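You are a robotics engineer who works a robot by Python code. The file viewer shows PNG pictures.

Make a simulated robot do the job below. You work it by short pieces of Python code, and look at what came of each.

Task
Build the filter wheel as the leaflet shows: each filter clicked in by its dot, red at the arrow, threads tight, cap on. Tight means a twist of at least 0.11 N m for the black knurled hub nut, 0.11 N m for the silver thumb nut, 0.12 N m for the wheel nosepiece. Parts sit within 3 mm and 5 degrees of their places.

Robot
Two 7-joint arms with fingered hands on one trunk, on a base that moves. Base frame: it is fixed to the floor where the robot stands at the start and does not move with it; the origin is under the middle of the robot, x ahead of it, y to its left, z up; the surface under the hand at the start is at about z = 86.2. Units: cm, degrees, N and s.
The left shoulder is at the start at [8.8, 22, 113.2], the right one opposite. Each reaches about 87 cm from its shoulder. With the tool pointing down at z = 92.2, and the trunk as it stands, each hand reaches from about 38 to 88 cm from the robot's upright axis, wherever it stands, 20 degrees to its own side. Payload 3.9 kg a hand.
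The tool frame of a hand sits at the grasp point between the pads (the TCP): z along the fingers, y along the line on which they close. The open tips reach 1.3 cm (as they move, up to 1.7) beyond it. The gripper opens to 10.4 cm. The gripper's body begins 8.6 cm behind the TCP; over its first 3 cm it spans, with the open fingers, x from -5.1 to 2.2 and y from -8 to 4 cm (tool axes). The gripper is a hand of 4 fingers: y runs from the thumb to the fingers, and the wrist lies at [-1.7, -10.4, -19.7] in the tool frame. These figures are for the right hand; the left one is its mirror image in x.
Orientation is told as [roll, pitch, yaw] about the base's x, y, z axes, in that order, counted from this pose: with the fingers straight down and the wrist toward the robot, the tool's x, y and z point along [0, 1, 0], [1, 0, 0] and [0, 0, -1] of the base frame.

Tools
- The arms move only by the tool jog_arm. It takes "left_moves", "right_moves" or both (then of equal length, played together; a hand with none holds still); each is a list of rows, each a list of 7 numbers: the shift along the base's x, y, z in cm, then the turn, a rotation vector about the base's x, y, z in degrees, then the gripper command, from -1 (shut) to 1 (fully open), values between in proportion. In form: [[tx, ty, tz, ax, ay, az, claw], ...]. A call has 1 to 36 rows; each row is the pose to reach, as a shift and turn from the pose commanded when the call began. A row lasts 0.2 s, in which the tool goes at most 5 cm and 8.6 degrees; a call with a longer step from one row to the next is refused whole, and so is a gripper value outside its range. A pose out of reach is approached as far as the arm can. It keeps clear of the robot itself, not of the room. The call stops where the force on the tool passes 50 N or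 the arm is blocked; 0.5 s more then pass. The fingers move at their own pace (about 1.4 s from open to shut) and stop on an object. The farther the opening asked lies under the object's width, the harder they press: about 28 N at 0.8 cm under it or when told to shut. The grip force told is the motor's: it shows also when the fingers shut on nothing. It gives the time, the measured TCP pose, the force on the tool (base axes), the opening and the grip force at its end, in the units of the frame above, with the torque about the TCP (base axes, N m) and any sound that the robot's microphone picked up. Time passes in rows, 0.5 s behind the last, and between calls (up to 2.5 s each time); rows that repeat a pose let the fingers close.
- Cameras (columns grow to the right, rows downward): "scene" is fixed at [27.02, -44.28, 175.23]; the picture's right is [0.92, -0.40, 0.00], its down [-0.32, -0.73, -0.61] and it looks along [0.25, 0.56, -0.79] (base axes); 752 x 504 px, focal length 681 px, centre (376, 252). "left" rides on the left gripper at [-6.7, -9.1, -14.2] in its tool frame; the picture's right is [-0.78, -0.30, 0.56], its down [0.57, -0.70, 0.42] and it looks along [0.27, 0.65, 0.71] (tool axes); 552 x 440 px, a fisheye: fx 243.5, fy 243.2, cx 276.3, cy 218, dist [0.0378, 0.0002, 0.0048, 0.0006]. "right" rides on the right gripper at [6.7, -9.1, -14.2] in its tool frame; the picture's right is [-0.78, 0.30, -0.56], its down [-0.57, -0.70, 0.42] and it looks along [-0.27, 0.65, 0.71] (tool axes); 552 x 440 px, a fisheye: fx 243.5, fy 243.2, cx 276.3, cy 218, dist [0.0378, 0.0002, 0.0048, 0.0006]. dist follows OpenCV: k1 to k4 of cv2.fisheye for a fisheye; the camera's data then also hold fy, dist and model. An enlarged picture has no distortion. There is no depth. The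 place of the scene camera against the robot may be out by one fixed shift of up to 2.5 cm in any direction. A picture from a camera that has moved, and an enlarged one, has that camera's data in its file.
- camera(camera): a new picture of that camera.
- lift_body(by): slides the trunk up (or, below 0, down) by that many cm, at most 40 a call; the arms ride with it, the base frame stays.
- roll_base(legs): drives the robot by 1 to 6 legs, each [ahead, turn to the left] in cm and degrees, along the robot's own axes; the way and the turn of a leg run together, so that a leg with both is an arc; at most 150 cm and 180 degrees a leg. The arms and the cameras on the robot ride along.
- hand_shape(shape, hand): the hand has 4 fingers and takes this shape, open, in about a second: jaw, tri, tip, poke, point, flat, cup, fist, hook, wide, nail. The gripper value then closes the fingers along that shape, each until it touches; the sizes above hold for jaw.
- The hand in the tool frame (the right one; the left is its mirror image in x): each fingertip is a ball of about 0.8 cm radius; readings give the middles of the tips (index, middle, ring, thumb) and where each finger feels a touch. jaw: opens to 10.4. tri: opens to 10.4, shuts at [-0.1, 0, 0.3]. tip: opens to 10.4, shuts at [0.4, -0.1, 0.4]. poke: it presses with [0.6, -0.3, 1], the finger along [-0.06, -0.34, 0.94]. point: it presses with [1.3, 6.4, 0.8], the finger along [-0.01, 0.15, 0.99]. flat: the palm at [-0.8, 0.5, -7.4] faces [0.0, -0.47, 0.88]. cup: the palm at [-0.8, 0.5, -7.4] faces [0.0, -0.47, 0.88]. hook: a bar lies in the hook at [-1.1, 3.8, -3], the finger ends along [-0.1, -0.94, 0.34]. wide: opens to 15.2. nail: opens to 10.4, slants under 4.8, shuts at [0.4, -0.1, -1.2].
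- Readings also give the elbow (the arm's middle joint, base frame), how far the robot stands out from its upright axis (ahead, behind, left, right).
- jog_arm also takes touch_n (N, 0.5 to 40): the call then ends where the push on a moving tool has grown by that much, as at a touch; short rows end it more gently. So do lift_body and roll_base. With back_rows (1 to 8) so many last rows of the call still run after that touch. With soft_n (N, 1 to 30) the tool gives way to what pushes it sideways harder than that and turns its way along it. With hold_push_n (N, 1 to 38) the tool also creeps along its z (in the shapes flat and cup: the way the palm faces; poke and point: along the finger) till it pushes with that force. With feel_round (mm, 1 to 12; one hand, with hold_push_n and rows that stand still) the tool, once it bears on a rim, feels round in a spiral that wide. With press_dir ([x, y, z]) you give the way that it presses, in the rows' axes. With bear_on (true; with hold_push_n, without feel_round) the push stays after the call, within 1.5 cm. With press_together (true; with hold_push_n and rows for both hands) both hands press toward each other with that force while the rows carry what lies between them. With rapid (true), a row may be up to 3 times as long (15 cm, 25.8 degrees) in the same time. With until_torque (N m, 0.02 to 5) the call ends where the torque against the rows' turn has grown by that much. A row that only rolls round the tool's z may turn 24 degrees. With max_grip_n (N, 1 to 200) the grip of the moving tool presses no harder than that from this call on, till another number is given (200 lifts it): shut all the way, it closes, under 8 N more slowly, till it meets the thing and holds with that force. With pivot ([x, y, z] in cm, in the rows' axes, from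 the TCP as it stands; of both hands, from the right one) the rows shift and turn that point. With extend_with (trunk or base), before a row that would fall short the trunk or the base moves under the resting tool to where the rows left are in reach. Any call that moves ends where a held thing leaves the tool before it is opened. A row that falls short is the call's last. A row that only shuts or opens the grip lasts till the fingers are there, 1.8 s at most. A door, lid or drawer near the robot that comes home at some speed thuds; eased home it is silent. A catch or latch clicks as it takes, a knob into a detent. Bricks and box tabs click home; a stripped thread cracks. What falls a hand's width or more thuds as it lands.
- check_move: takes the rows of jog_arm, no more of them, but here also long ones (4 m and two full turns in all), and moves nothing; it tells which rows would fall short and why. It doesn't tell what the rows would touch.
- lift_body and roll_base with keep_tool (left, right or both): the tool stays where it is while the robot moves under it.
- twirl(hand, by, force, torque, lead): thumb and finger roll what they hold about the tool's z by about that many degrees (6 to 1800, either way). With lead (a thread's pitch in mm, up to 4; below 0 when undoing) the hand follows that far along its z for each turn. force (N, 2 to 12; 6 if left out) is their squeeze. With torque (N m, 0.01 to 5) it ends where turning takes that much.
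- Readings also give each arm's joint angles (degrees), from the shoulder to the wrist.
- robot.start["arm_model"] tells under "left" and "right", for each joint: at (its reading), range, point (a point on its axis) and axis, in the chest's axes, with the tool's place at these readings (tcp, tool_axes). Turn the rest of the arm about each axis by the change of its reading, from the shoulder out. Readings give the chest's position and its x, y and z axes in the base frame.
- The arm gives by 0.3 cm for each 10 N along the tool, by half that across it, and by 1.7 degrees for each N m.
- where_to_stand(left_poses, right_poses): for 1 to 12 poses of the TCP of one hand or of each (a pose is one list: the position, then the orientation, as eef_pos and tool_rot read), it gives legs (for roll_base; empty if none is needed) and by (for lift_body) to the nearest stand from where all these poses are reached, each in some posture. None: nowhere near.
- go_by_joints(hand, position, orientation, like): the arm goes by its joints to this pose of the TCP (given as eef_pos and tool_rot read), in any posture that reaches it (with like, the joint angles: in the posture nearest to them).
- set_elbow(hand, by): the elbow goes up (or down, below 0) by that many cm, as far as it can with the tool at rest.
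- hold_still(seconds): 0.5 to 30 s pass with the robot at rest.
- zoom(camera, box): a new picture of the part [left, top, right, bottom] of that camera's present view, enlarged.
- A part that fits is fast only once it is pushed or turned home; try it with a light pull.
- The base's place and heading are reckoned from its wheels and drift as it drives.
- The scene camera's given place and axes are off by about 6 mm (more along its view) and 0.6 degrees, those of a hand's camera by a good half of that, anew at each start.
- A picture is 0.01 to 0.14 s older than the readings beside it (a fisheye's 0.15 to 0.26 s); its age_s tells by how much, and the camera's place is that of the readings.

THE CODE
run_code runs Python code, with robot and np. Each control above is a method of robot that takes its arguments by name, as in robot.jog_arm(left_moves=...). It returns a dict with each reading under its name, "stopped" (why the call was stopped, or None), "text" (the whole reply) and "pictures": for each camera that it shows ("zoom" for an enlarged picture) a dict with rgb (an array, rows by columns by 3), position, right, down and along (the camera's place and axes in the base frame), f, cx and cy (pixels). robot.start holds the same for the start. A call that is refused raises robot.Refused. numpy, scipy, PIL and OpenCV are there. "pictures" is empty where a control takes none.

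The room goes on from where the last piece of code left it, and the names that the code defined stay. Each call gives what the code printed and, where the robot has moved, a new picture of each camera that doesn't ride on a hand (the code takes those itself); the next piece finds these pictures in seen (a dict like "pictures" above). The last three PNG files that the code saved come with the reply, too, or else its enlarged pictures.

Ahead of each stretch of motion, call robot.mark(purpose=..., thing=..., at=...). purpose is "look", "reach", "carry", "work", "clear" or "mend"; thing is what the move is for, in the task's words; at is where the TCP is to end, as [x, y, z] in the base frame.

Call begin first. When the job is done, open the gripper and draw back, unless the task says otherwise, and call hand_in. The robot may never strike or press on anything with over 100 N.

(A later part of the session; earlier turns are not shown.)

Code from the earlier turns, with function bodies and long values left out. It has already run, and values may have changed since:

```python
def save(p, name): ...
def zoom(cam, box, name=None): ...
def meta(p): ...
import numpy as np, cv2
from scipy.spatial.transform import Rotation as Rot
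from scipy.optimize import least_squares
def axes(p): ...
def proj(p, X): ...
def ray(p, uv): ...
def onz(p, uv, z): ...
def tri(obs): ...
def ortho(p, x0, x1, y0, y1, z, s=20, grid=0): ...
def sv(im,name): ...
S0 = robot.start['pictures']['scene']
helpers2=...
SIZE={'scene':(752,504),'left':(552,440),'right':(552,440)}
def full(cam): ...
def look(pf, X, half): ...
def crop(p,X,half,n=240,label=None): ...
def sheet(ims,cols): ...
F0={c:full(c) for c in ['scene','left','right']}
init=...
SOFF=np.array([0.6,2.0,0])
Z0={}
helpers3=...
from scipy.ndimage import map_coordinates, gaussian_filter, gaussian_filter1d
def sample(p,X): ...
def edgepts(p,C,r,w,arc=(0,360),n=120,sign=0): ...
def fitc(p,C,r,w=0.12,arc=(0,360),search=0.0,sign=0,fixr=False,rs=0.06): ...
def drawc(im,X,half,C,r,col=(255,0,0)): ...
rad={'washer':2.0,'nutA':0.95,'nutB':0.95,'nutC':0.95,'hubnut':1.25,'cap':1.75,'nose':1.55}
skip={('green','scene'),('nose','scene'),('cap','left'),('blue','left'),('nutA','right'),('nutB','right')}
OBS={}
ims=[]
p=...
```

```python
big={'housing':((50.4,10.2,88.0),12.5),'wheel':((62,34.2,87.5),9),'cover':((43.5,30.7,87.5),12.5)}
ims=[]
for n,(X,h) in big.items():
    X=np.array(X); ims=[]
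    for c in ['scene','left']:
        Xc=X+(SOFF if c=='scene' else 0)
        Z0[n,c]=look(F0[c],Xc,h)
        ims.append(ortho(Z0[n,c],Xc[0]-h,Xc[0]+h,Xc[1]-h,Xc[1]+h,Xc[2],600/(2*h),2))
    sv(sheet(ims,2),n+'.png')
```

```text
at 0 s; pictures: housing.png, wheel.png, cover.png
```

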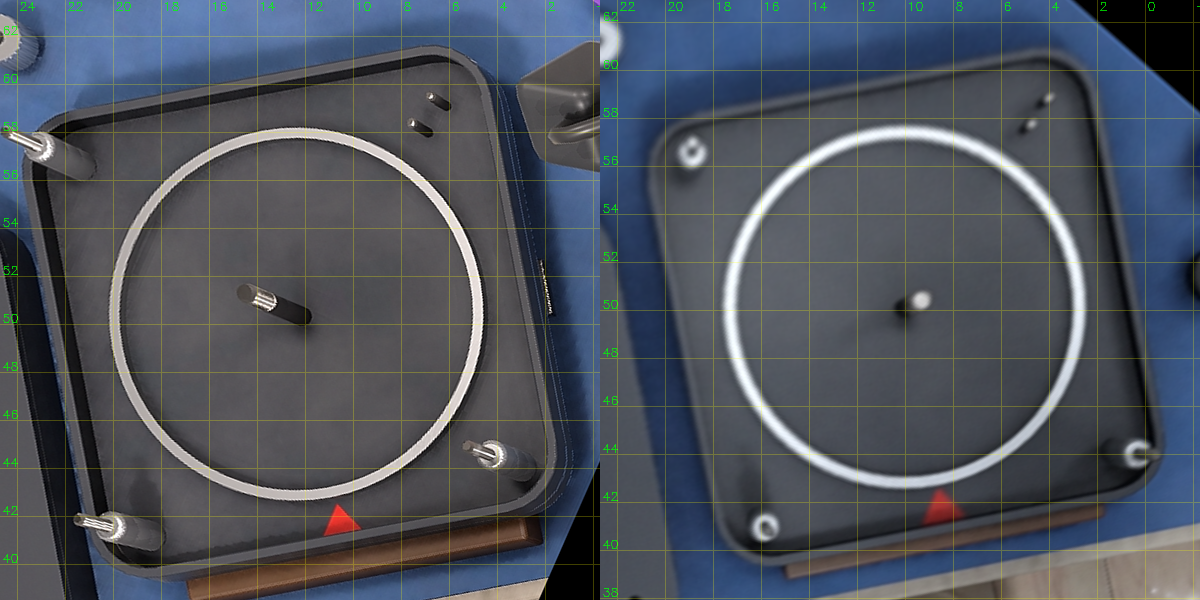

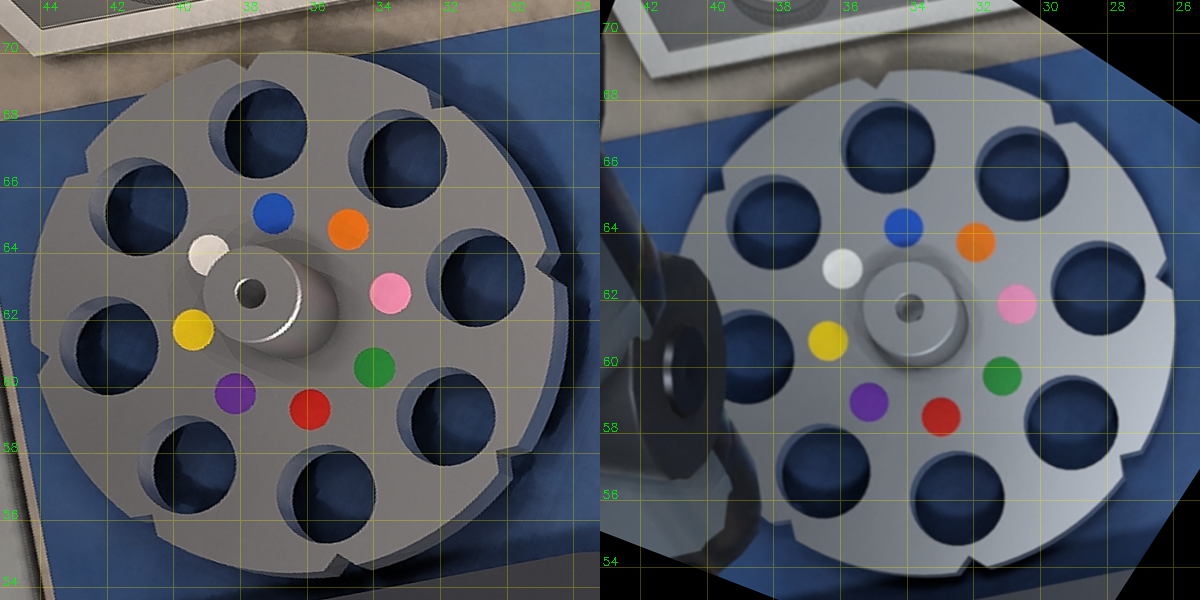

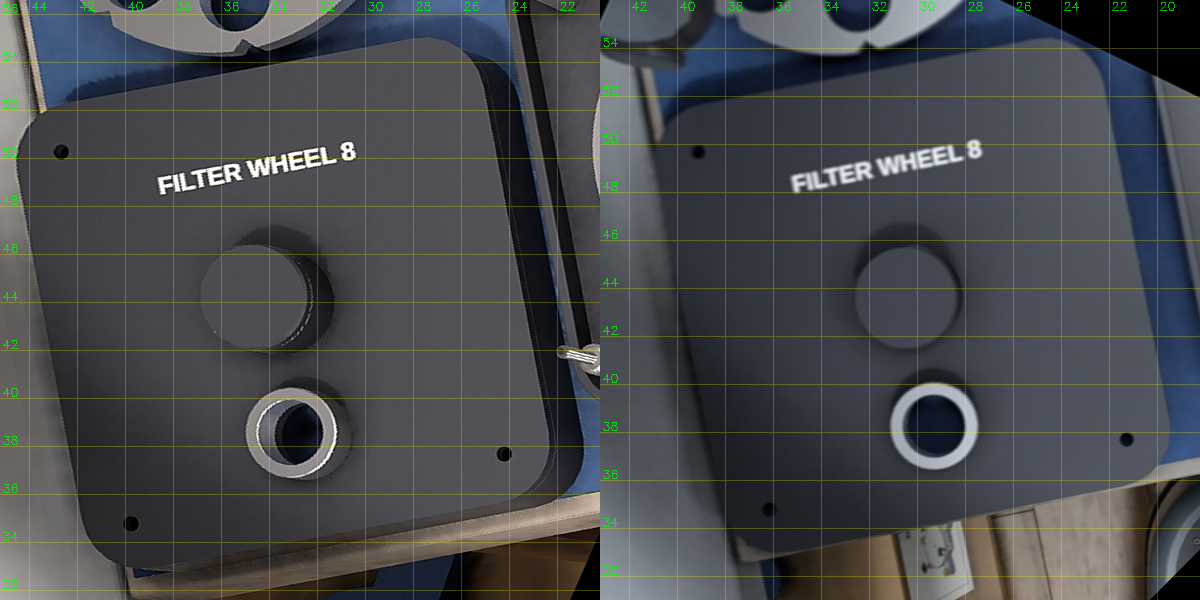

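```python
helpers4 = r'''
DB=[]   # observations
CORR={c:np.zeros(6) for c in ['scene','left','right']}
def onorm(A):
    U,_,V=np.linalg.svd(A); return U@V
def cor(p):
    """picture with the calibrated camera pose"""
    if p is None: return None
    q=dict(p); A=onorm(p.get('_A0',axes(p))); o=np.asarray(p.get('_o0',p['position']),float); k=CORR[p['cam']]
    q['_A0']=A; q['_o0']=o
    A2=Rot.from_rotvec(np.radians(k[3:])).as_matrix().T@A
    q['position']=o+k[:3]@A; q['right'],q['down'],q['along']=A2
    return q
def addobs(name,p,C,r,view,arc=(0,360),sign=0,n=24):
    P,g=edgepts(p,C,r,0.05,arc,n=n*4,sign=sign)
    d=np.hypot(P[:,0]-C[0],P[:,1]-C[1])-r; ok=(np.abs(d)<0.025)&(g>0.15*np.median(g))
    P=P[ok][::3]
    X=np.c_[P,np.full(len(P),C[2])]; c=(X-p['position'])@axes(p).T; c/=np.linalg.norm(c,axis=1,keepdims=True)
    global DB
    DB[:]=[o for o in DB if not(o['name']==name and o['view']==view and o['cam']==p['cam'])]
    DB.append(dict(name=name,cam=p['cam'],view=view,A=onorm(p.get('_A0',axes(p))),o=np.asarray(p.get('_o0',p['position']),float),rays=c,C=np.array(C),r=r))
FEAT={}
def BA(zg={},rg={},xyg={},zprior={},verbose=True,vs=(0.02,0.03),extra=None):
    from scipy.sparse import lil_matrix
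    names=sorted({o['name'] for o in DB}); idx={}; x0=[]
    def var(k,v):
        if k not in idx: idx[k]=len(x0); x0.append(v)
        return idx[k]
    for c in CORR:
        for i in range(6): var((c,i),CORR[c][i])
    views=sorted({(o['cam'],o['view']) for o in DB if o['cam']!='scene'})
    for v in views:
        for i in range(6): var((v,i),0.)
    fi={}
    for n in names:
        o=[o for o in DB if o['name']==n][-1]; f=FEAT.get(n,np.r_[o['C'],o['r']])
        fi[n]=[var(('x',xyg.get(n,n)),f[0]),var(('y',xyg.get(n,n)),f[1]),var(('z',zg.get(n,n)),f[2]),var(('r',rg.get(n,n)),f[3])]
    x0=np.array(x0); z0={k:x0[i] for k,i in idx.items() if k[0]=='z'}
    def blocks(x):
        out=[]
        for o in DB:
            ii=[idx[o['cam'],i] for i in range(6)]; k=x[ii].copy()
            if o['cam']!='scene':
                jj=[idx[(o['cam'],o['view']),i] for i in range(6)]; k=k+x[jj]; ii=ii+jj
            A2=Rot.from_rotvec(np.radians(k[3:])).as_matrix().T@o['A']; pos=o['o']+k[:3]@o['A']
            f=x[fi[o['name']]]; d=o['rays']@A2; P=pos+d*((f[2]-pos[2])/d[:,2])[:,None]
            out.append(((np.hypot(P[:,0]-f[0],P[:,1]-f[1])-f[3])/0.03,ii+fi[o['name']]))
        for c in CORR:
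            ii=[idx[c,i] for i in range(6)]
            s=np.array([1.8,1.8,2.0,.6,.6,.6]) if c=='scene' else np.array([.3,.3,.6,.35,.35,.35])
            out.append((x[ii]/s,ii))
        for v in views:
            ii=[idx[v,i] for i in range(6)]; out.append((x[ii]/np.repeat(vs,3),ii))
        for k in z0:
            m,s=zprior.get(k[1],(z0[k],5.)); out.append((np.array([(x[idx[k]]-m)/s]),[idx[k]]))
        return out
    B=blocks(x0); J=lil_matrix((sum(len(b[0]) for b in B),len(x0)),dtype=int); r=0
    for b,ii in B:
        for i in ii: J[r:r+len(b),i]=1
        r+=len(b)
    from scipy.optimize._numdiff import approx_derivative, group_columns
    fun=lambda x: np.concatenate([b[0] for b in blocks(x)]); J=J.tocsr(); grp=group_columns(J); x=x0.copy()
    for it in range(6):
        Jx=approx_derivative(fun,x,method='2-point',abs_step=1e-5,sparsity=(J,grp)).toarray(); r=fun(x)
        H=Jx.T@Jx+1e-6*np.eye(len(x)); dx=np.linalg.solve(H,-Jx.T@r); x+=dx
        if np.abs(dx).max()<1e-4: break
    sd=np.sqrt(np.diag(np.linalg.inv(H)))
    for c in CORR:
        CORR[c]=x[[idx[c,i] for i in range(6)]]
        if verbose: print(c,CORR[c].round(3),'sd',sd[[idx[c,i] for i in range(6)]].round(3))
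    for n in names: FEAT[n]=x[fi[n]]
    B=blocks(x)
    bad=[(o['name'],o['cam'],o['view'],round(float(np.sqrt(np.mean(b[0]**2))*0.03),3)) for o,b in zip(DB,B) if np.sqrt(np.mean(b[0]**2))*0.03>0.02]
    if verbose: print('rms',np.sqrt(np.mean(np.concatenate([b[0] for b in B[:len(DB)]])**2))*0.03,'bad',bad)
    global SD, VIEWC
    SD={n:sd[fi[n]] for n in names}; VIEWC={v:x[[idx[v,i] for i in range(6)]] for v in views}
'''
open('helpers4.py','w').write(helpers4); exec(helpers4)
for (n,c),(p,C,r) in OBS.items():
    addobs(n,p,C,r,0,sign=-1 if n in('washer','nose') else 0)
def px2(n,c,u,v):
    X,h=big[n]; X=np.array(X)+(SOFF if c=='scene' else 0); s=600/(2*h)
    if c=='left': u-=600
    return np.array([X[0]+h-v/s,X[1]+h-u/s,X[2]])
more={
 'dblue':('wheel',(273,213),(903,227),0.6),'dorange':('wheel',(348,229),(976,242),0.6),'dpink':('wheel',(390,293),(1017,304),0.6),
 'dgreen':('wheel',(374,367),(1002,376),0.6),'dred':('wheel',(310,409),(941,416),0.6),'dpurple':('wheel',(235,393),(869,402),0.6),'dyellow':('wheel',(193,329),(828,341),0.6),
 'whubhole':('wheel',(251,293),(909,308),0.44),
 'ch1':('cover',(61,152),(698,152),0.3),'ch2':('cover',(131,524),(769,509),0.3),'ch3':('cover',(504,454),(1127,439),0.3),
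 'cring':('cover',(291,432),(934,426),1.85),'cknob':('cover',(254,297),(906,297),2.18),
 'axle':('housing',(247,292),(922,300),0.36)}
ims=[]
for n,(b,us,ul,r) in more.items():
    for c,u in (('scene',us),('left',ul)):
        X=px2(b,c,*u); p=look(F0[c],X,max(2.5,r*1.6))
        sg={'cring':-1,'ch1':1,'ch2':1,'ch3':1,'whubhole':1}.get(n,0)
        C,rr,e=fitc(p,X,r,search=0.15,sign=sg); h=r*1.6
        ims.append(drawc(crop(p,X,h,150,n+' '+c[0]),X,h,C,rr)); print(n,c,C.round(2),round(rr,3),round(e,4))
        addobs(n,p,C,rr,0,sign=sg)
for c,u in (('scene',(297,314)),('left',(904,307))):
    X=px2('housing',c,*u); p=Z0['housing',c]
    for n,r,sg in (('ringo',7.8 if c=='scene' else 7.55,-1),):
        C,rr,e=fitc(p,X,r,w=0.2,sign=sg); print(n,c,C.round(2),round(rr,3),round(e,4)); addobs(n,p,C,rr,0,sign=sg)
sv(sheet(ims,8),'a.png')
```

```text
dblue scene [65.21 36.99 87.5 ] 0.617 0.0027
dblue left [64.17 34.1  87.5 ] 0.589 0.0034
dorange scene [64.74 34.74 87.5 ] 0.613 0.0024
dorange left [63.73 31.93 87.5 ] 0.587 0.0027
dpink scene [62.82 33.49 87.5 ] 0.612 0.0027
dpink left [61.88 30.7  87.5 ] 0.586 0.0045
dgreen scene [60.58 33.96 87.5 ] 0.617 0.0032
dgreen left [59.72 31.14 87.5 ] 0.59 0.0028
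dred scene [59.33 35.89 87.5 ] 0.616 0.0023
dred left [58.5  32.98 87.5 ] 0.585 0.0027
dpurple scene [59.8  38.13 87.5 ] 0.617 0.003
dpurple left [58.94 35.14 87.5 ] 0.589 0.0027
dyellow scene [61.72 39.39 87.5 ] 0.613 0.0024
dyellow left [60.78 36.37 87.5 ] 0.59 0.0037
whubhole scene [62.81 37.65 87.5 ] 0.439 0.0027
whubhole left [61.75 33.92 87.5 ] 0.434 0.0057
ch1 scene [50.3  42.63 87.5 ] 0.319 0.002
ch1 left [49.67 39.12 87.5 ] 0.301 0.0029
ch2 scene [34.8  39.73 87.5 ] 0.318 0.0022
ch2 left [34.77 36.15 87.5 ] 0.304 0.0017
ch3 scene [37.72 24.18 87.5 ] 0.319 0.0016
ch3 left [37.7  21.27 87.5 ] 0.302 0.0018
cring scene [38.61 33.05 87.5 ] 1.883 0.0037
cring left [38.26 29.3  87.5 ] 1.777 0.0028
cknob scene [44.27 34.61 87.5 ] 2.216 0.0058
cknob left [43.58 30.46 87.5 ] 2.123 0.0127
axle scene [51.3  14.38 88.  ] 0.428 0.0137
axle left [50.35  9.31 88.  ] 0.321 0.0017
ringo scene [50.43 12.38 88.  ] 7.774 0.009
ringo left [50.1  10.04 88.  ] 7.517 0.0212
at 0 s; pictures: a.png
```

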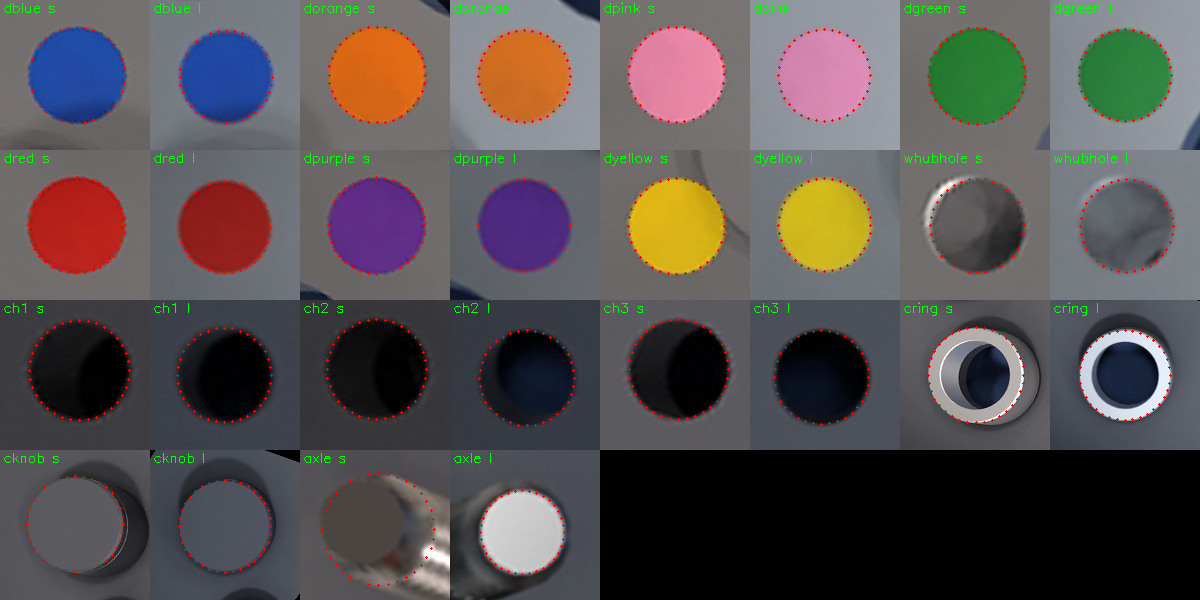

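```python
DB[:]=[o for o in DB if o['name'] not in('axle','cknob','cring')]
FIL=['orange','pink','green','red','purple','yellow','white','blue']
ZG={**{n:'fil' for n in FIL},**{'d'+n:'dot' for n in FIL},**{n:'nut' for n in('nutA','nutB','nutC')},**{n:'ch' for n in('ch1','ch2','ch3')}}
RG=dict(ZG)
BA(ZG,RG)
for n in FEAT: print(n,FEAT[n].round(2),SD[n].round(2))
```

```text
scene [-1.2534e+01 -1.5215e+01  6.1911e+01 -1.7000e-02  1.5400e-01  3.5000e-02] sd [0.297 0.234 0.357 0.6   0.599 0.6  ]
left [ 12.263  -1.186 -11.321  -0.11    0.045   0.024] sd [0.234 0.252 0.378 0.35  0.35  0.35 ]
right [ -4.299 -10.166  -8.478   0.198  -0.126   0.408] sd [0.263 0.222 0.41  0.35  0.35  0.35 ]
rms 0.9342605993976678 bad [('washer', 'left', 0, 0.145), ('washer', 'right', 0, 0.037), ('nutA', 'scene', 0, 0.628), ('nutA', 'left', 0, 0.699), ('nutB', 'scene', 0, 0.762), ('nutB', 'left', 0, 0.855), ('orange', 'scene', 0, 1.448), ('orange', 'left', 0, 1.383), ('orange', 'right', 0, 0.454), ('pink', 'scene', 0, 1.242), ('pink', 'left', 0, 1.177), ('pink', 'right', 0, 0.26), ('red', 'scene', 0, 0.804), ('red', 'left', 0, 0.739), ('red', 'right', 0, 0.214), ('purple', 'scene', 0, 1.145), ('purple', 'left', 0, 1.077), ('purple', 'right', 0, 0.036), ('yellow', 'scene', 0, 0.494), ('yellow', 'left', 0, 0.431), ('yellow', 'right', 0, 0.04), ('green', 'left', 0, 0.402), ('green', 'right', 0, 0.074), ('blue', 'scene', 0, 1.523), ('blue', 'right', 0, 0.058), ('white', 'scene', 0, 1.805), ('white', 'left', 0, 1.727), ('white', 'right', 0, 0.697), ('hubnut', 'scene', 0, 3.53), ('hubnut', 'left', 0, 3.547), ('cap', 'scene', 0, 0.707), ('cap', 'right', 0, 1.411), ('nose', 'left', 0, 2.198), ('whubhole', 'scene', 0, 0.789), ('whubhole', 'left', 0, 0.753)]
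blue [ 36.99  -4.84 135.3    9.77] [0.3  0.23 0.32 0.17]
cap [ 48.79   2.13 135.83  13.17] [1.07 0.26 0.35 0.8 ]
ch1 [ 35.46   6.87 134.76   0.32] [0.39 0.54 0.65 0.34]
ch2 [ 35.34   6.86 134.76   0.32] [0.43 0.56 0.65 0.34]
ch3 [ 35.4    6.67 134.76   0.32] [0.44 0.42 0.65 0.34]
dblue [3.5620e+01 6.4000e+00 1.3542e+02 9.0000e-02] [0.41 0.41 0.32 0.41]
dgreen [3.5630e+01 6.3900e+00 1.3542e+02 9.0000e-02] [0.38 0.44 0.32 0.41]
dorange [3.5620e+01 6.3900e+00 1.3542e+02 9.0000e-02] [0.39 0.42 0.32 0.41]
dpink [3.5630e+01 6.3900e+00 1.3542e+02 9.0000e-02] [0.38 0.43 0.32 0.41]
dpurple [3.5630e+01 6.3900e+00 1.3542e+02 9.0000e-02] [0.39 0.42 0.32 0.41]
dred [3.5630e+01 6.3900e+00 1.3542e+02 9.0000e-02] [0.38 0.43 0.32 0.41]
dyellow [3.5620e+01 6.3900e+00 1.3542e+02 9.0000e-02] [0.4  0.41 0.32 0.41]
green [ 39.18  -3.25 135.3    9.77] [0.34 0.22 0.32 0.17]
hubnut [ 37.6   -5.75 135.39   8.7 ] [0.44 0.24 0.32 0.26]
nose [ 38.66  -4.33 135.72   9.18] [0.4  0.23 0.34 0.22]
nutA [ 51.77  14.7  135.26  17.47] [0.72 1.35 0.32 0.64]
nutB [ 45.4   21.84 135.26  17.47] [1.32 1.53 0.32 0.64]
nutC [ 53.01   4.31 135.26  17.47] [0.71 0.41 0.32 0.64]
orange [ 36.44  -4.8  135.3    9.77] [0.3  0.23 0.32 0.17]
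pink [ 37.    -4.55 135.3    9.77] [0.3  0.23 0.32 0.17]
purple [ 37.58  -4.37 135.3    9.77] [0.3  0.22 0.32 0.17]
red [ 37.8   -3.98 135.3    9.77] [0.3  0.22 0.32 0.17]
ringo [3.5600e+01 6.3300e+00 1.3539e+02 1.0000e-02] [0.3  0.26 0.32 0.01]
washer [ 48.87   1.82 135.81  14.08] [0.39 0.27 0.33 0.26]
white [ 35.73  -5.21 135.3    9.77] [0.3  0.23 0.32 0.17]
whubhole [ 35.28   6.07 135.36  -0.35] [ 5.23 16.09  0.35 16.89]
yellow [ 39.25  -3.25 135.3    9.77] [0.32 0.22 0.32 0.17]
at 0 s; pictures: none, as the robot has not moved
```

```python
helpers4=helpers4.replace("out.append(((np.hypot(P[:,0]-f[0],P[:,1]-f[1])-f[3])/0.03,ii+fi[o['name']]))",
 "out.append(((np.hypot(P[:,0]-f[0],P[:,1]-f[1])-f[3])/0.03*(abs(o['C'][2]-o['o'][2])/abs(f[2]-pos[2])),ii+fi[o['name']]))")
helpers4=helpers4.replace("for it in range(6):","for it in range(14):").replace("x+=dx\n","x+=dx*min(1,1.0/np.abs(dx).max())\n")
_db=list(DB); open('helpers4.py','w').write(helpers4); exec(helpers4); DB[:]=_db
np.set_printoptions(suppress=True,linewidth=160)
BA(ZG,RG)
for n in FEAT: print(n,FEAT[n].round(2),SD[n].round(2))
```

```text
scene [ 0.244  1.897  0.964 -0.172 -0.027 -0.323] sd [0.352 0.267 0.609 0.031 0.135 0.173]
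left [-0.2   -0.224 -0.684 -0.154  0.407  0.113] sd [0.277 0.239 0.399 0.127 0.102 0.159]
right [-0.224  0.163  0.494 -0.258 -0.252 -0.296] sd [0.255 0.252 0.414 0.13  0.103 0.159]
rms 0.007127800462439029 bad [('ringo', 'left', 0, 0.032)]
blue [55.99 -5.06 87.3   1.55] [0.36 0.22 0.6  0.02]
cap [ 46.76 -13.6   87.09   1.71] [0.32 0.25 0.6  0.02]
ch1 [49.21 38.95 87.82  0.31] [0.36 0.46 0.6  0.  ]
ch2 [34.19 36.04 87.82  0.31] [0.33 0.44 0.6  0.  ]
ch3 [37.09 21.01 87.82  0.31] [0.31 0.32 0.6  0.  ]
dblue [63.91 33.94 87.42  0.6 ] [0.43 0.42 0.6  0.01]
dgreen [59.41 30.97 87.42  0.6 ] [0.4  0.39 0.6  0.01]
dorange [63.47 31.75 87.42  0.6 ] [0.42 0.4  0.6  0.01]
dpink [61.6  30.52 87.42  0.6 ] [0.41 0.39 0.6  0.01]
dpurple [58.63 35.03 87.42  0.6 ] [0.4  0.43 0.6  0.01]
dred [58.18 32.84 87.42  0.6 ] [0.39 0.41 0.6  0.01]
dyellow [60.49 36.26 87.42  0.6 ] [0.41 0.44 0.6  0.01]
green [ 64.97 -13.53  87.3    1.55] [0.41 0.25 0.6  0.02]
hubnut [51.04 -4.34 87.3   1.26] [0.33 0.22 0.6  0.01]
nose [ 56.3  -15.09  89.9    1.55] [0.36 0.25 0.58 0.02]
nutA [66.67 23.57 87.31  0.96] [0.43 0.34 0.6  0.01]
nutB [61.05 22.58 87.31  0.96] [0.4  0.33 0.6  0.01]
nutC [70.13 13.53 87.31  0.96] [0.45 0.28 0.6  0.01]
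orange [65.89 11.14 87.3   1.55] [0.42 0.26 0.6  0.02]
pink [66.33  5.06 87.3   1.55] [0.42 0.24 0.6  0.02]
purple [63.85 -2.86 87.3   1.55] [0.4  0.23 0.6  0.02]
red [70.68 -0.22 87.3   1.55] [0.45 0.24 0.6  0.02]
ringo [49.53  9.65 88.29  7.56] [0.33 0.25 0.59 0.07]
washer [65.78 18.41 87.24  2.01] [0.42 0.31 0.6  0.02]
white [46.32 -7.64 87.3   1.55] [0.31 0.22 0.6  0.02]
whubhole [61.04 33.38 88.71  0.42] [0.41 0.42 0.59 0.01]
yellow [71.74 -9.11 87.3   1.55] [0.46 0.25 0.6  0.02]
at 0 s; pictures: none, as the robot has not moved
```

```python
F0={c:cor(F0[c]) for c in F0}
def lk(cam,X,half):
    return cor(look(FN[cam],X,half))
FN=dict(F0)
sv(sheet([cv2.resize(lk('scene',[54.6,26.3,122],11)['rgb'],(600,402)),cv2.resize(lk('left',[54.6,26.3,121],8)['rgb'],(552,552))],2),'a.png')
ims=[]
for n,c,h in [('orange','right',2.4),('yellow','left',2.4),('washer','right',3),('nutC','right',2),('hubnut','left',2),('nose','left',4.5)]:
    X=FEAT[n][:3]-[0,0,0.6 if n!='nose' else 2]
    ims.append(cv2.resize(lk(c,X,h)['rgb'],(400,400)))
sv(sheet(ims,3),'b.png')
sv(lk('right',[51,9,89],9)['rgb'],'c.png')
```

```text
at 0 s; pictures: a.png, b.png, c.png
```

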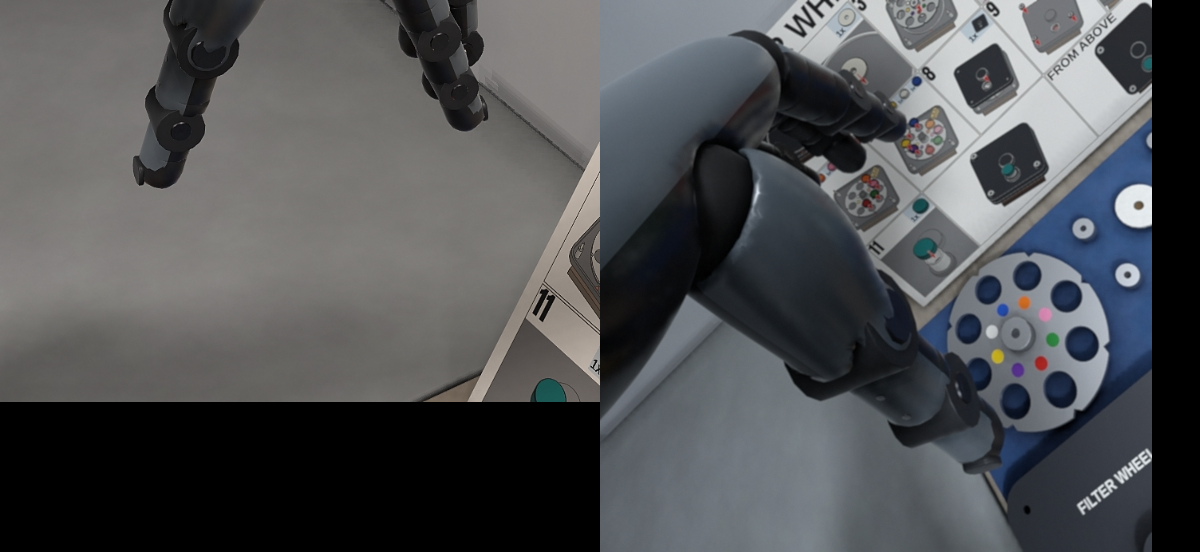

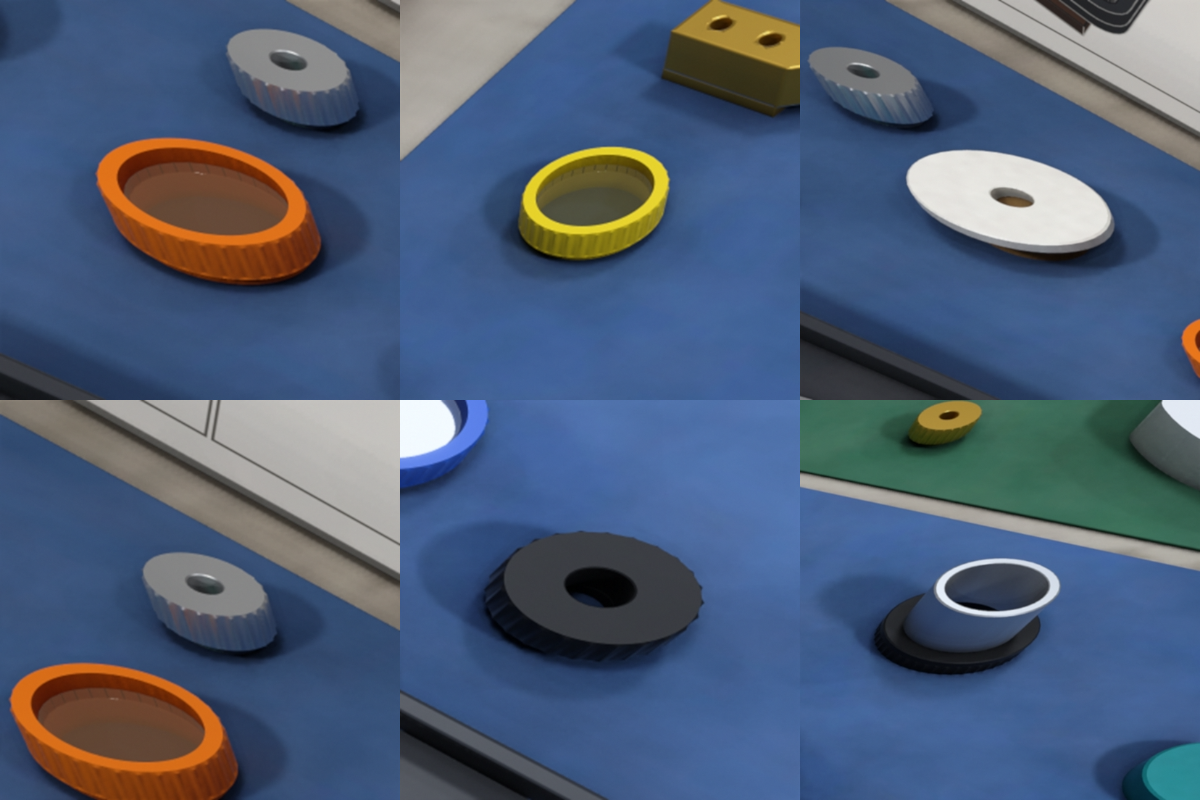

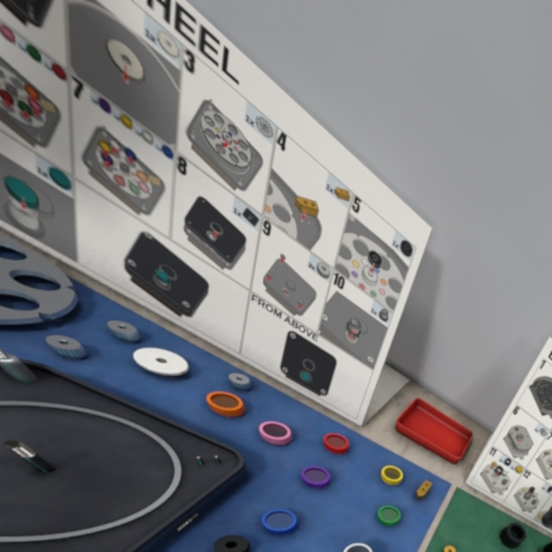

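```python
helpers5=r'''
def view(p,X,half,n=400):
    X=np.asarray(X,float); d=X-p['position']; D=np.linalg.norm(d); d/=D
    r=np.cross(d,[0,0,1.]); r/=np.linalg.norm(r); dn=np.cross(d,r); f=n/2/half*D
    q=dict(position=np.array(p['position']),right=r,down=dn,along=d,f=f,cx=n/2,cy=n/2)
    u,v=np.meshgrid(np.arange(n),np.arange(n))
    P=p['position']+d+((u-n/2)/f)[...,None]*r+((v-n/2)/f)[...,None]*dn
    uv=proj(p,P).astype(np.float32)
    q['rgb']=cv2.remap(np.asarray(p['rgb']).astype(np.uint8),uv[...,0],uv[...,1],cv2.INTER_CUBIC).copy()
    return q
def wire(q,C,r,col=(255,0,0),step=8):
    a=np.radians(np.arange(0,360,step)); uv=proj(q,np.c_[C[0]+r*np.cos(a),C[1]+r*np.sin(a),np.full(len(a),C[2])])
    for u,v in uv:
        if 0<=u<q['rgb'].shape[1]-1 and 0<=v<q['rgb'].shape[0]-1: q['rgb'][int(round(v)),int(round(u))]=col
    return q
def dot(q,X,col=(255,0,0),rad=2):
    u,v=proj(q,X); cv2.circle(q['rgb'],(int(round(u)),int(round(v))),rad,col,-1 if rad<4 else 1); return q
def ruler(q,C,r,z0,z1,step=0.2):
    h=q['position'][:2]-np.asarray(C[:2]); h/=np.linalg.norm(h)
    for z in np.arange(np.ceil(z0/step)*step,z1,step):
        u,v=proj(q,np.r_[np.asarray(C[:2])+r*h,z]); u=int(round(u)); v=int(round(v))
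        major=abs(z/(2*step)-round(z/(2*step)))<1e-3
        cv2.line(q['rgb'],(u-(6 if major else 3),v),(u+(6 if major else 3),v),(255,255,0),1)
        if major: cv2.putText(q['rgb'],'%.1f'%z,(u+9,v+4),0,0.35,(0,255,0),1)
    return q
def lk(cam,X,half): return cor(look(FN[cam],X,half))
def vw(cam,X,half,n=400):
    p=lk(cam,X,half*1.1)
    return None if p is None else view(p,X,half,n)
def gam(im,g=0.6): return (255*(np.asarray(im)/255.)**g).astype(np.uint8)
def snap():
    for c in ('scene','left','right'): FN[c]=cor(full(c))
'''
open('helpers5.py','w').write(helpers5); exec(helpers5)
ims=[]
for n,c,h in [('orange','right',2.2),('washer','right',2.6),('nutC','right',1.6),('hubnut','scene',2),('nose','left',3.5),('cap','scene',2.5)]:
    C=FEAT[n]; X=C[:3]-[0,0,0.6 if n!='nose' else 2]
    q=vw(c,X,h); ruler(q,C,C[3],85.4,C[2]+.1,0.2 if n!='nose' else 0.25); ims.append(gam(q['rgb'],0.7))
sv(sheet(ims,3),'a.png')
ims=[]
A=FEAT['ringo']
q=vw('scene',[A[0],A[1],90],2.5); ruler(q,A,0.4,87.6,92); ims.append(gam(q['rgb']))
q=vw('right',[A[0],A[1],90],2.5); ruler(q,A,0.4,87.6,92); ims.append(gam(q['rgb']))
W=FEAT['whubhole']
q=vw('scene',[W[0],W[1],88],2.5); ruler(q,W,1.42,87,89); ims.append(gam(q['rgb']))
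q=vw('right',[57.4,3.9,88.5],2.5); ims.append(gam(q['rgb']))
q=vw('scene',[57.4,3.9,88.5],2.5); ims.append(gam(q['rgb']))
q=vw('scene',[49,-0.3,87.5],5); ims.append(gam(q['rgb']))
sv(sheet(ims,3),'b.png')
```

```text
Traceback (most recent call last):
  File "code15", line 44, in <module>
    q=vw('right',[A[0],A[1],90],2.5); ruler(q,A,0.4,87.6,92); ims.append(gam(q['rgb']))
                                      ~~~~~^^^^^^^^^^^^^^^^^
TypeError: 'NoneType' object is not subscriptable
at 0 s; pictures: a.png
```

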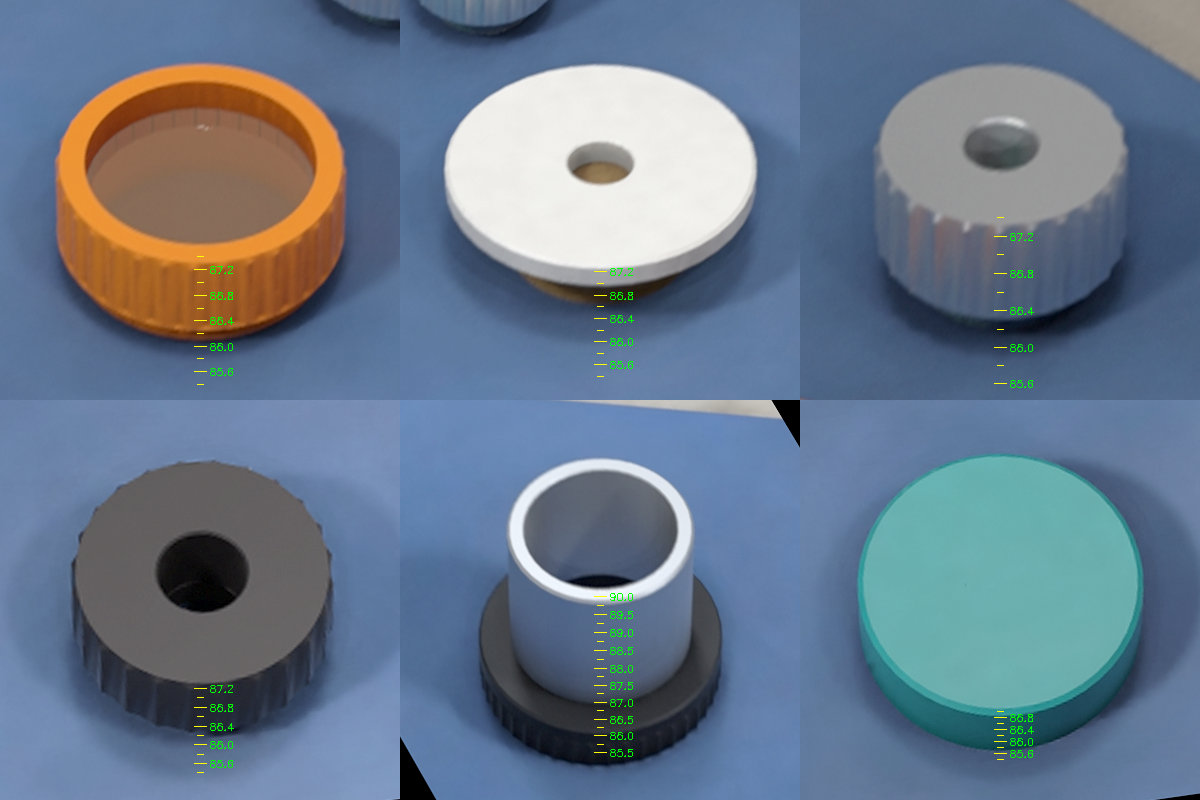

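```python
ims=[]
A=FEAT['ringo']
q=vw('scene',[A[0],A[1],90],2.5); ruler(q,A,0.4,87.6,92); ims.append(gam(q['rgb']))
W=FEAT['whubhole']
q=vw('scene',[W[0],W[1],88],2.5); ruler(q,W,1.42,87,89); ims.append(gam(q['rgb']))
q=vw('right',[57.4,3.9,88.5],2.5); ims.append(gam(q['rgb']))
q=vw('scene',[57.4,3.9,88.5],2.5); ims.append(gam(q['rgb']))
q=vw('scene',[42,1,87.5],5); ims.append(gam(q['rgb']))
q=vw('scene',[43,29.5,88],5); ims.append(gam(q['rgb']))
sv(sheet(ims,3),'b.png')
ims=[]
q=vw('right',[49,-0.3,87.5],6,600); ims.append(gam(q['rgb']))
q=vw('scene',[40,17,88],6,600); ims.append(gam(q['rgb']))
sv(sheet(ims,2),'c.png')
```

```text
at 0 s; pictures: b.png, c.png
```

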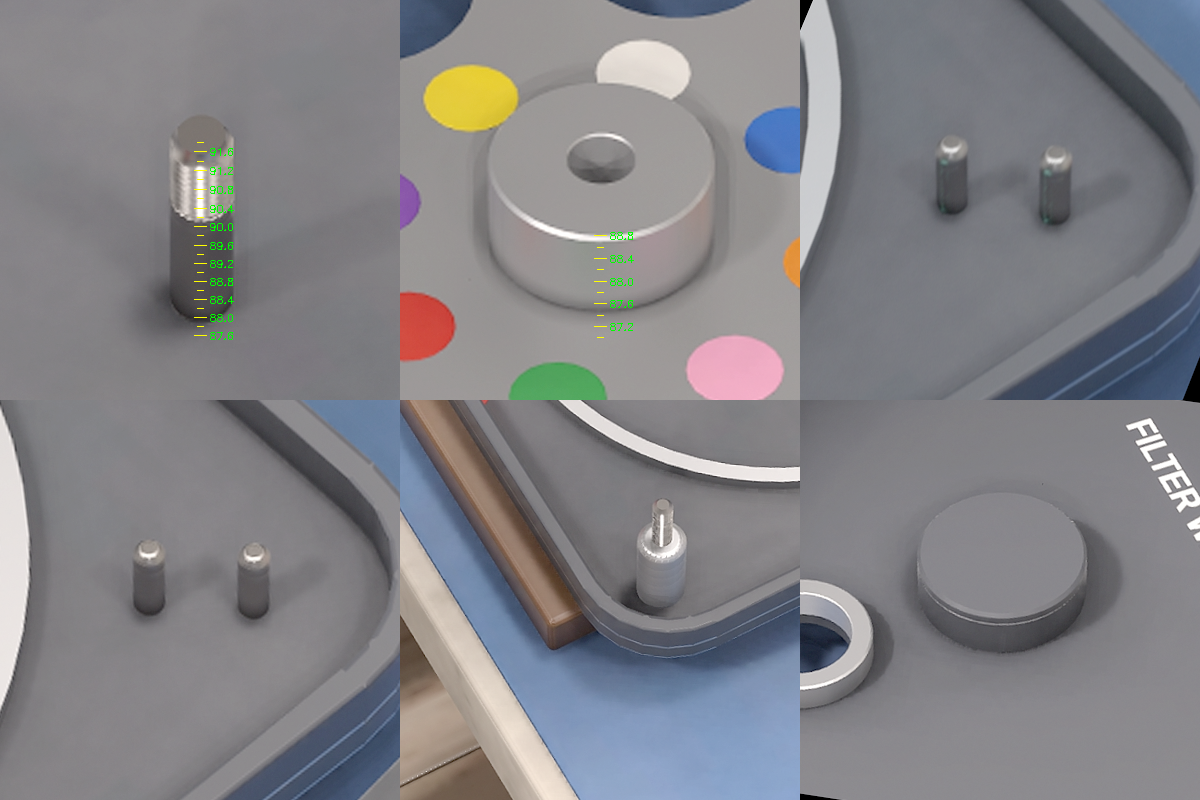

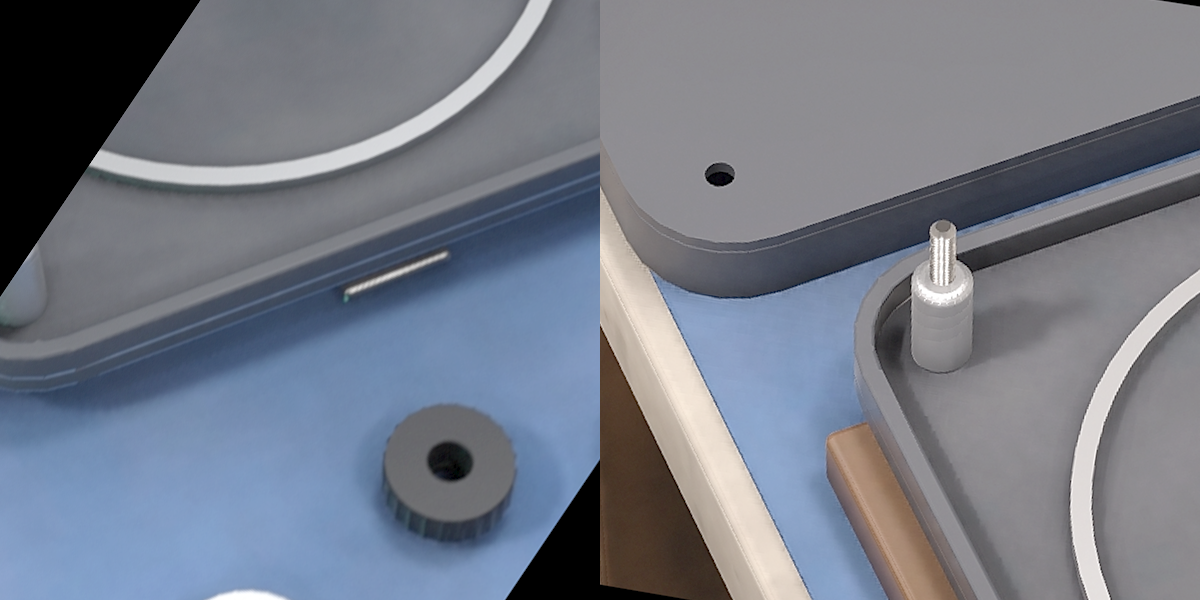

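```python
helpers6=r'''
R0=np.array([[0,1,0],[1,0,0],[0,0,-1.]]).T
ST=dict(robot.start)
def Rtool(rpy): return Rot.from_euler('xyz',rpy,degrees=True).as_matrix()@R0
def pose(h,s=None):
    s=s or ST; return np.array(s[h+'_eef_pos'],float),Rtool(s[h+'_tool_rot'])
def tips(h,s=None):
    s=s or ST; o,R=pose(h,s); return o+np.array(s[h+'_fingertips'])@R.T
def ball(q,X,r=0.8,col=(255,0,0)):
    d=X-q['position']; d=d/np.linalg.norm(d); a=np.cross(d,[0,0,1.]); a/=np.linalg.norm(a); b=np.cross(d,a)
    t=np.radians(np.arange(0,360,8))[:,None]
    for u,v in proj(q,X+r*(np.cos(t)*a+np.sin(t)*b)):
        if 0<=u<q['rgb'].shape[1]-1 and 0<=v<q['rgb'].shape[0]-1: cv2.circle(q['rgb'],(int(round(u)),int(round(v))),1,col,-1)
    return q
'''
open('helpers6.py','w').write(helpers6); exec(helpers6)
ims=[]
for h,c,k in [('left','scene',3),('left','scene',0),('left','left',3),('left','left',0),('right','right',3),('right','right',0),('right','left',3),('left','right',3)]:
    T=tips(h); q=vw(c,T[k],2.2,300)
    if q is None: ims.append(np.zeros((300,300,3),np.uint8)); continue
    q['rgb']=gam(q['rgb']); 
    for t in T: ball(q,t)
    ims.append(q['rgb'])
sv(sheet(ims,4),'a.png')
```

```text
at 0 s; pictures: a.png
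```

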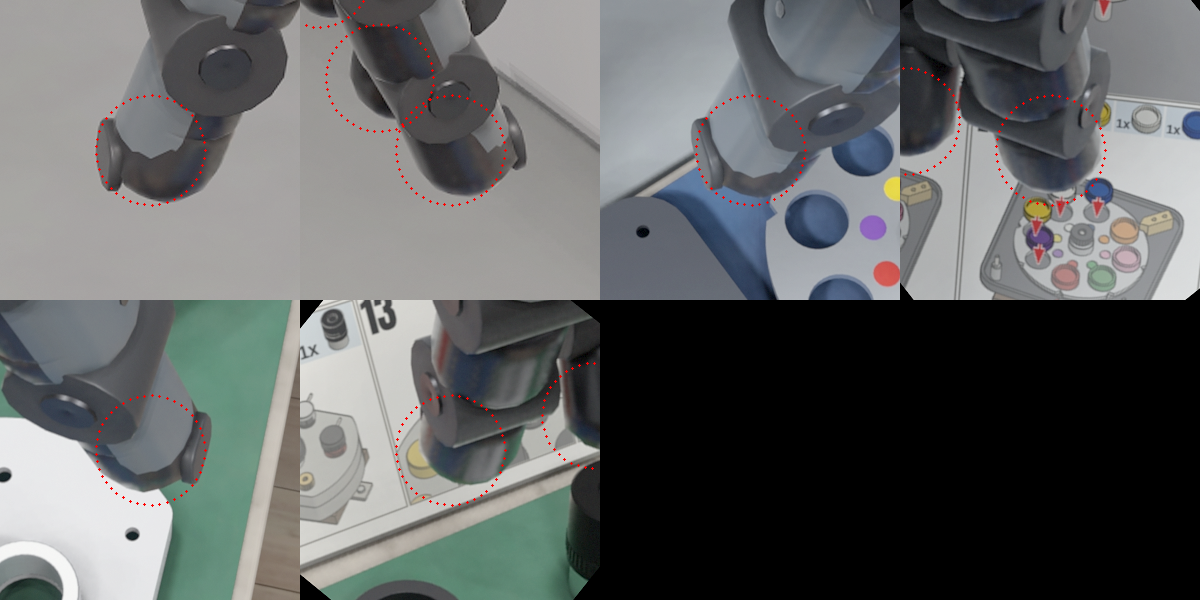

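```python
helpers7=r'''
from scipy.spatial.transform import Slerp
GRIP={'left':1.0,'right':1.0}
def gw(w): return float(np.clip(2*w/10.4-1,-1,1))
def upd(r,show=True,hands=None):
    for k,v in r.items():
        if k not in('pictures',): ST[k]=v
    if show:
        extra=[l for l in r['text'].split('\n') if not l.startswith(('left_','right_','trunk','robot x','stands','chest','time_s'))]
        print('t=%.1f'%r['time_s'],'stopped:',r['stopped'],extra)
        for h in (hands or ('left','right')):
            print(' ',h,r[h+'_eef_pos'],r[h+'_tool_rot'],'F',r[h+'_ft_force'],'T',r[h+'_torque'],'w',r[h+'_gripper_width'],'gf',r[h+'_gripper_force'])
            for l in r['text'].split('\n'):
                if l.startswith(h+'_') and not l.split(':')[0].endswith(('eef_pos','tool_rot','ft_force','_torque','gripper_width','gripper_force','elbow','shape')): print('    ',l)
    return r
def path(h,wps,vmax=4.0,wmax=7.0,n=None,blend=2.5,ease=True):
    """wps: list of (pos, rpy or None, grip or None). Returns rows relative to the present pose, corners rounded."""
    o,R=pose(h); P=[o]; Q=[Rot.from_matrix(R)]; G=[GRIP[h]]
    for w in wps:
        P.append(np.array(w[0],float)); Q.append(Q[-1] if len(w)<2 or w[1] is None else Rot.from_matrix(Rtool(w[1]))); G.append(G[-1] if len(w)<3 or w[2] is None else w[2])
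    pts=[]
    for i in range(len(P)-1):
        rv=(Q[i+1]*Q[i].inv()).as_rotvec(); L=max(np.linalg.norm(P[i+1]-P[i])/vmax,np.degrees(np.linalg.norm(rv))/wmax,1e-3); m=max(2,int(L*40))
        for t in np.arange(m)/m:
            q=Rot.from_rotvec(rv*t)*Q[i]
            pts.append(np.r_[P[i]+(P[i+1]-P[i])*t-o,np.degrees((q*Q[0].inv()).as_rotvec()),G[i]+(G[i+1]-G[i])*t])
    pts.append(np.r_[P[-1]-o,np.degrees((Q[-1]*Q[0].inv()).as_rotvec()),G[-1]]); pts=np.array(pts)
    k=int(blend/vmax*40)
    if k>1 and len(P)>2 and len(pts)>2*k+2:
        pad=np.r_[2*pts[0]-pts[k:0:-1],pts,2*pts[-1]-pts[-2:-k-2:-1]]; ker=np.bartlett(2*k+1); ker/=ker.sum()
        pts=np.stack([np.convolve(pad[:,j],ker,'valid') for j in range(7)],1)
    d=np.diff(pts,axis=0); s=np.r_[0,np.cumsum(np.maximum(np.maximum(np.linalg.norm(d[:,:3],axis=1)/vmax,np.linalg.norm(d[:,3:6],axis=1)/wmax),1e-6))]
    if n is None: n=int(np.ceil(s[-1]))+(2 if ease and s[-1]>1.5 else 0)
    n=max(n,1); v=np.ones(n)
    if ease and n>=4: v[0]=0.45; v[-1]=0.3; v[-2]=0.7; v[1]=min(v[1],0.85)
    t=np.cumsum(v)/v.sum()*s[-1]
    rows=np.stack([np.interp(t,s,pts[:,j]) for j in range(7)],1); rows[:,6]=np.clip(rows[:,6],-1,1)
    return rows
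def jog(L=None,R=None,show=True,**kw):
    a={}
    if L is not None: a['left_moves']=np.round(np.asarray(L,float),4).tolist()
    if R is not None: a['right_moves']=np.round(np.asarray(R,float),4).tolist()
    r=robot.jog_arm(**a,**kw)
    if L is not None: GRIP['left']=float(np.asarray(L)[-1][6])
    if R is not None: GRIP['right']=float(np.asarray(R)[-1][6])
    return upd(r,show,[h for h,m in(('left',L),('right',R)) if m is not None])
def jog1(h,rows,**kw): return jog(L=rows,**kw) if h=='left' else jog(R=rows,**kw)
def go(h,wps,vmax=4.0,wmax=7.0,blend=2.5,n=None,**kw): return jog1(h,path(h,wps,vmax,wmax,n=n,blend=blend),**kw)
def go2(wl,wr,vmax=4.0,**kw):
    n=max(len(path('left',wl,vmax)),len(path('right',wr,vmax)))
    return jog(path('left',wl,vmax,n=n),path('right',wr,vmax,n=n),**kw)
def chk(h,wps):
    rows=path(h,wps,4,7); rows=rows[np.unique(np.linspace(0,len(rows)-1,min(36,len(rows))).round().astype(int))]
    r=robot.check_move(**{h+'_moves':np.round(rows,3).tolist()}); print(h,len(rows),r['text']); return r
def mark(p,t,at): robot.mark(purpose=p,thing=t,at=[round(float(a),1) for a in at])
def shape(h,s):
    r=robot.hand_shape(shape=s,hand=h); GRIP[h]=1.0; return upd(r,True,[h])
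'''
open('helpers7.py','w').write(helpers7); exec(helpers7)
r=chk('left',[([65.8,18.4,95],[0,0,-20]),([65.8,18.4,87.8],),([65.8,18.4,95],),([49.5,9.6,95],[0,0,-20]),([49.5,9.6,89],)])
print(r.keys())
r=chk('left',[([65.8,18.4,95],[0,0,0]),([65.8,18.4,87.8],),([65.8,18.4,95],),([49.5,9.6,95],[0,0,0]),([49.5,9.6,89],)])
r=chk('right',[([73.3,-14.3,97],[0,0,94.6]),([73.3,-14.3,87.5],),([73.3,-14.3,95],),([57.3,4.3,95],[0,0,55.6]),([57.3,4.3,89.5],)])
S=cor(dict(S0,cam='scene'))
sv(ortho(S,55,100,-35,50,86,12,5),'a.png')
```

```text
left 18 every row is in reach
left fingertips at the last pose, as now bent (base frame): [[54.6, 6.4, 88.7], [55.5, 8.6, 88.6], [56.3, 10.8, 89.0], [43.8, 11.6, 88.9]]
dict_keys(['stopped', 'text', 'every row is in reach', 'left fingertips at the last pose, as now bent (base frame)', 'pictures'])
left 18 every row is in reach
left fingertips at the last pose, as now bent (base frame): [[55.4, 8.4, 88.7], [55.5, 10.7, 88.6], [55.5, 13.1, 89.0], [43.5, 9.6, 88.9]]
right 27 right hand would fall short: row 4, 5, 6, 7, 8, 9, 10, 11, 12, 13, 14, 15, 16, 17, 18, 19, 20, 21, 22, 23, 24, 25, 26, 27 (row 4: joint 7 at its end (1 is at the shoulder); short by 1.4 cm and 4.0 degrees; another posture of the arm reaches the last pose; with extend_with the robot looks for a place from which the rows are in reach)
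right fingertips at the last pose, as now bent (base frame): [[59.6, 9.7, 89.2], [61.5, 8.5, 89.1], [63.5, 7.1, 89.5], [53.8, -0.8, 89.4]]
at 0 s; pictures: scene, a.png
```

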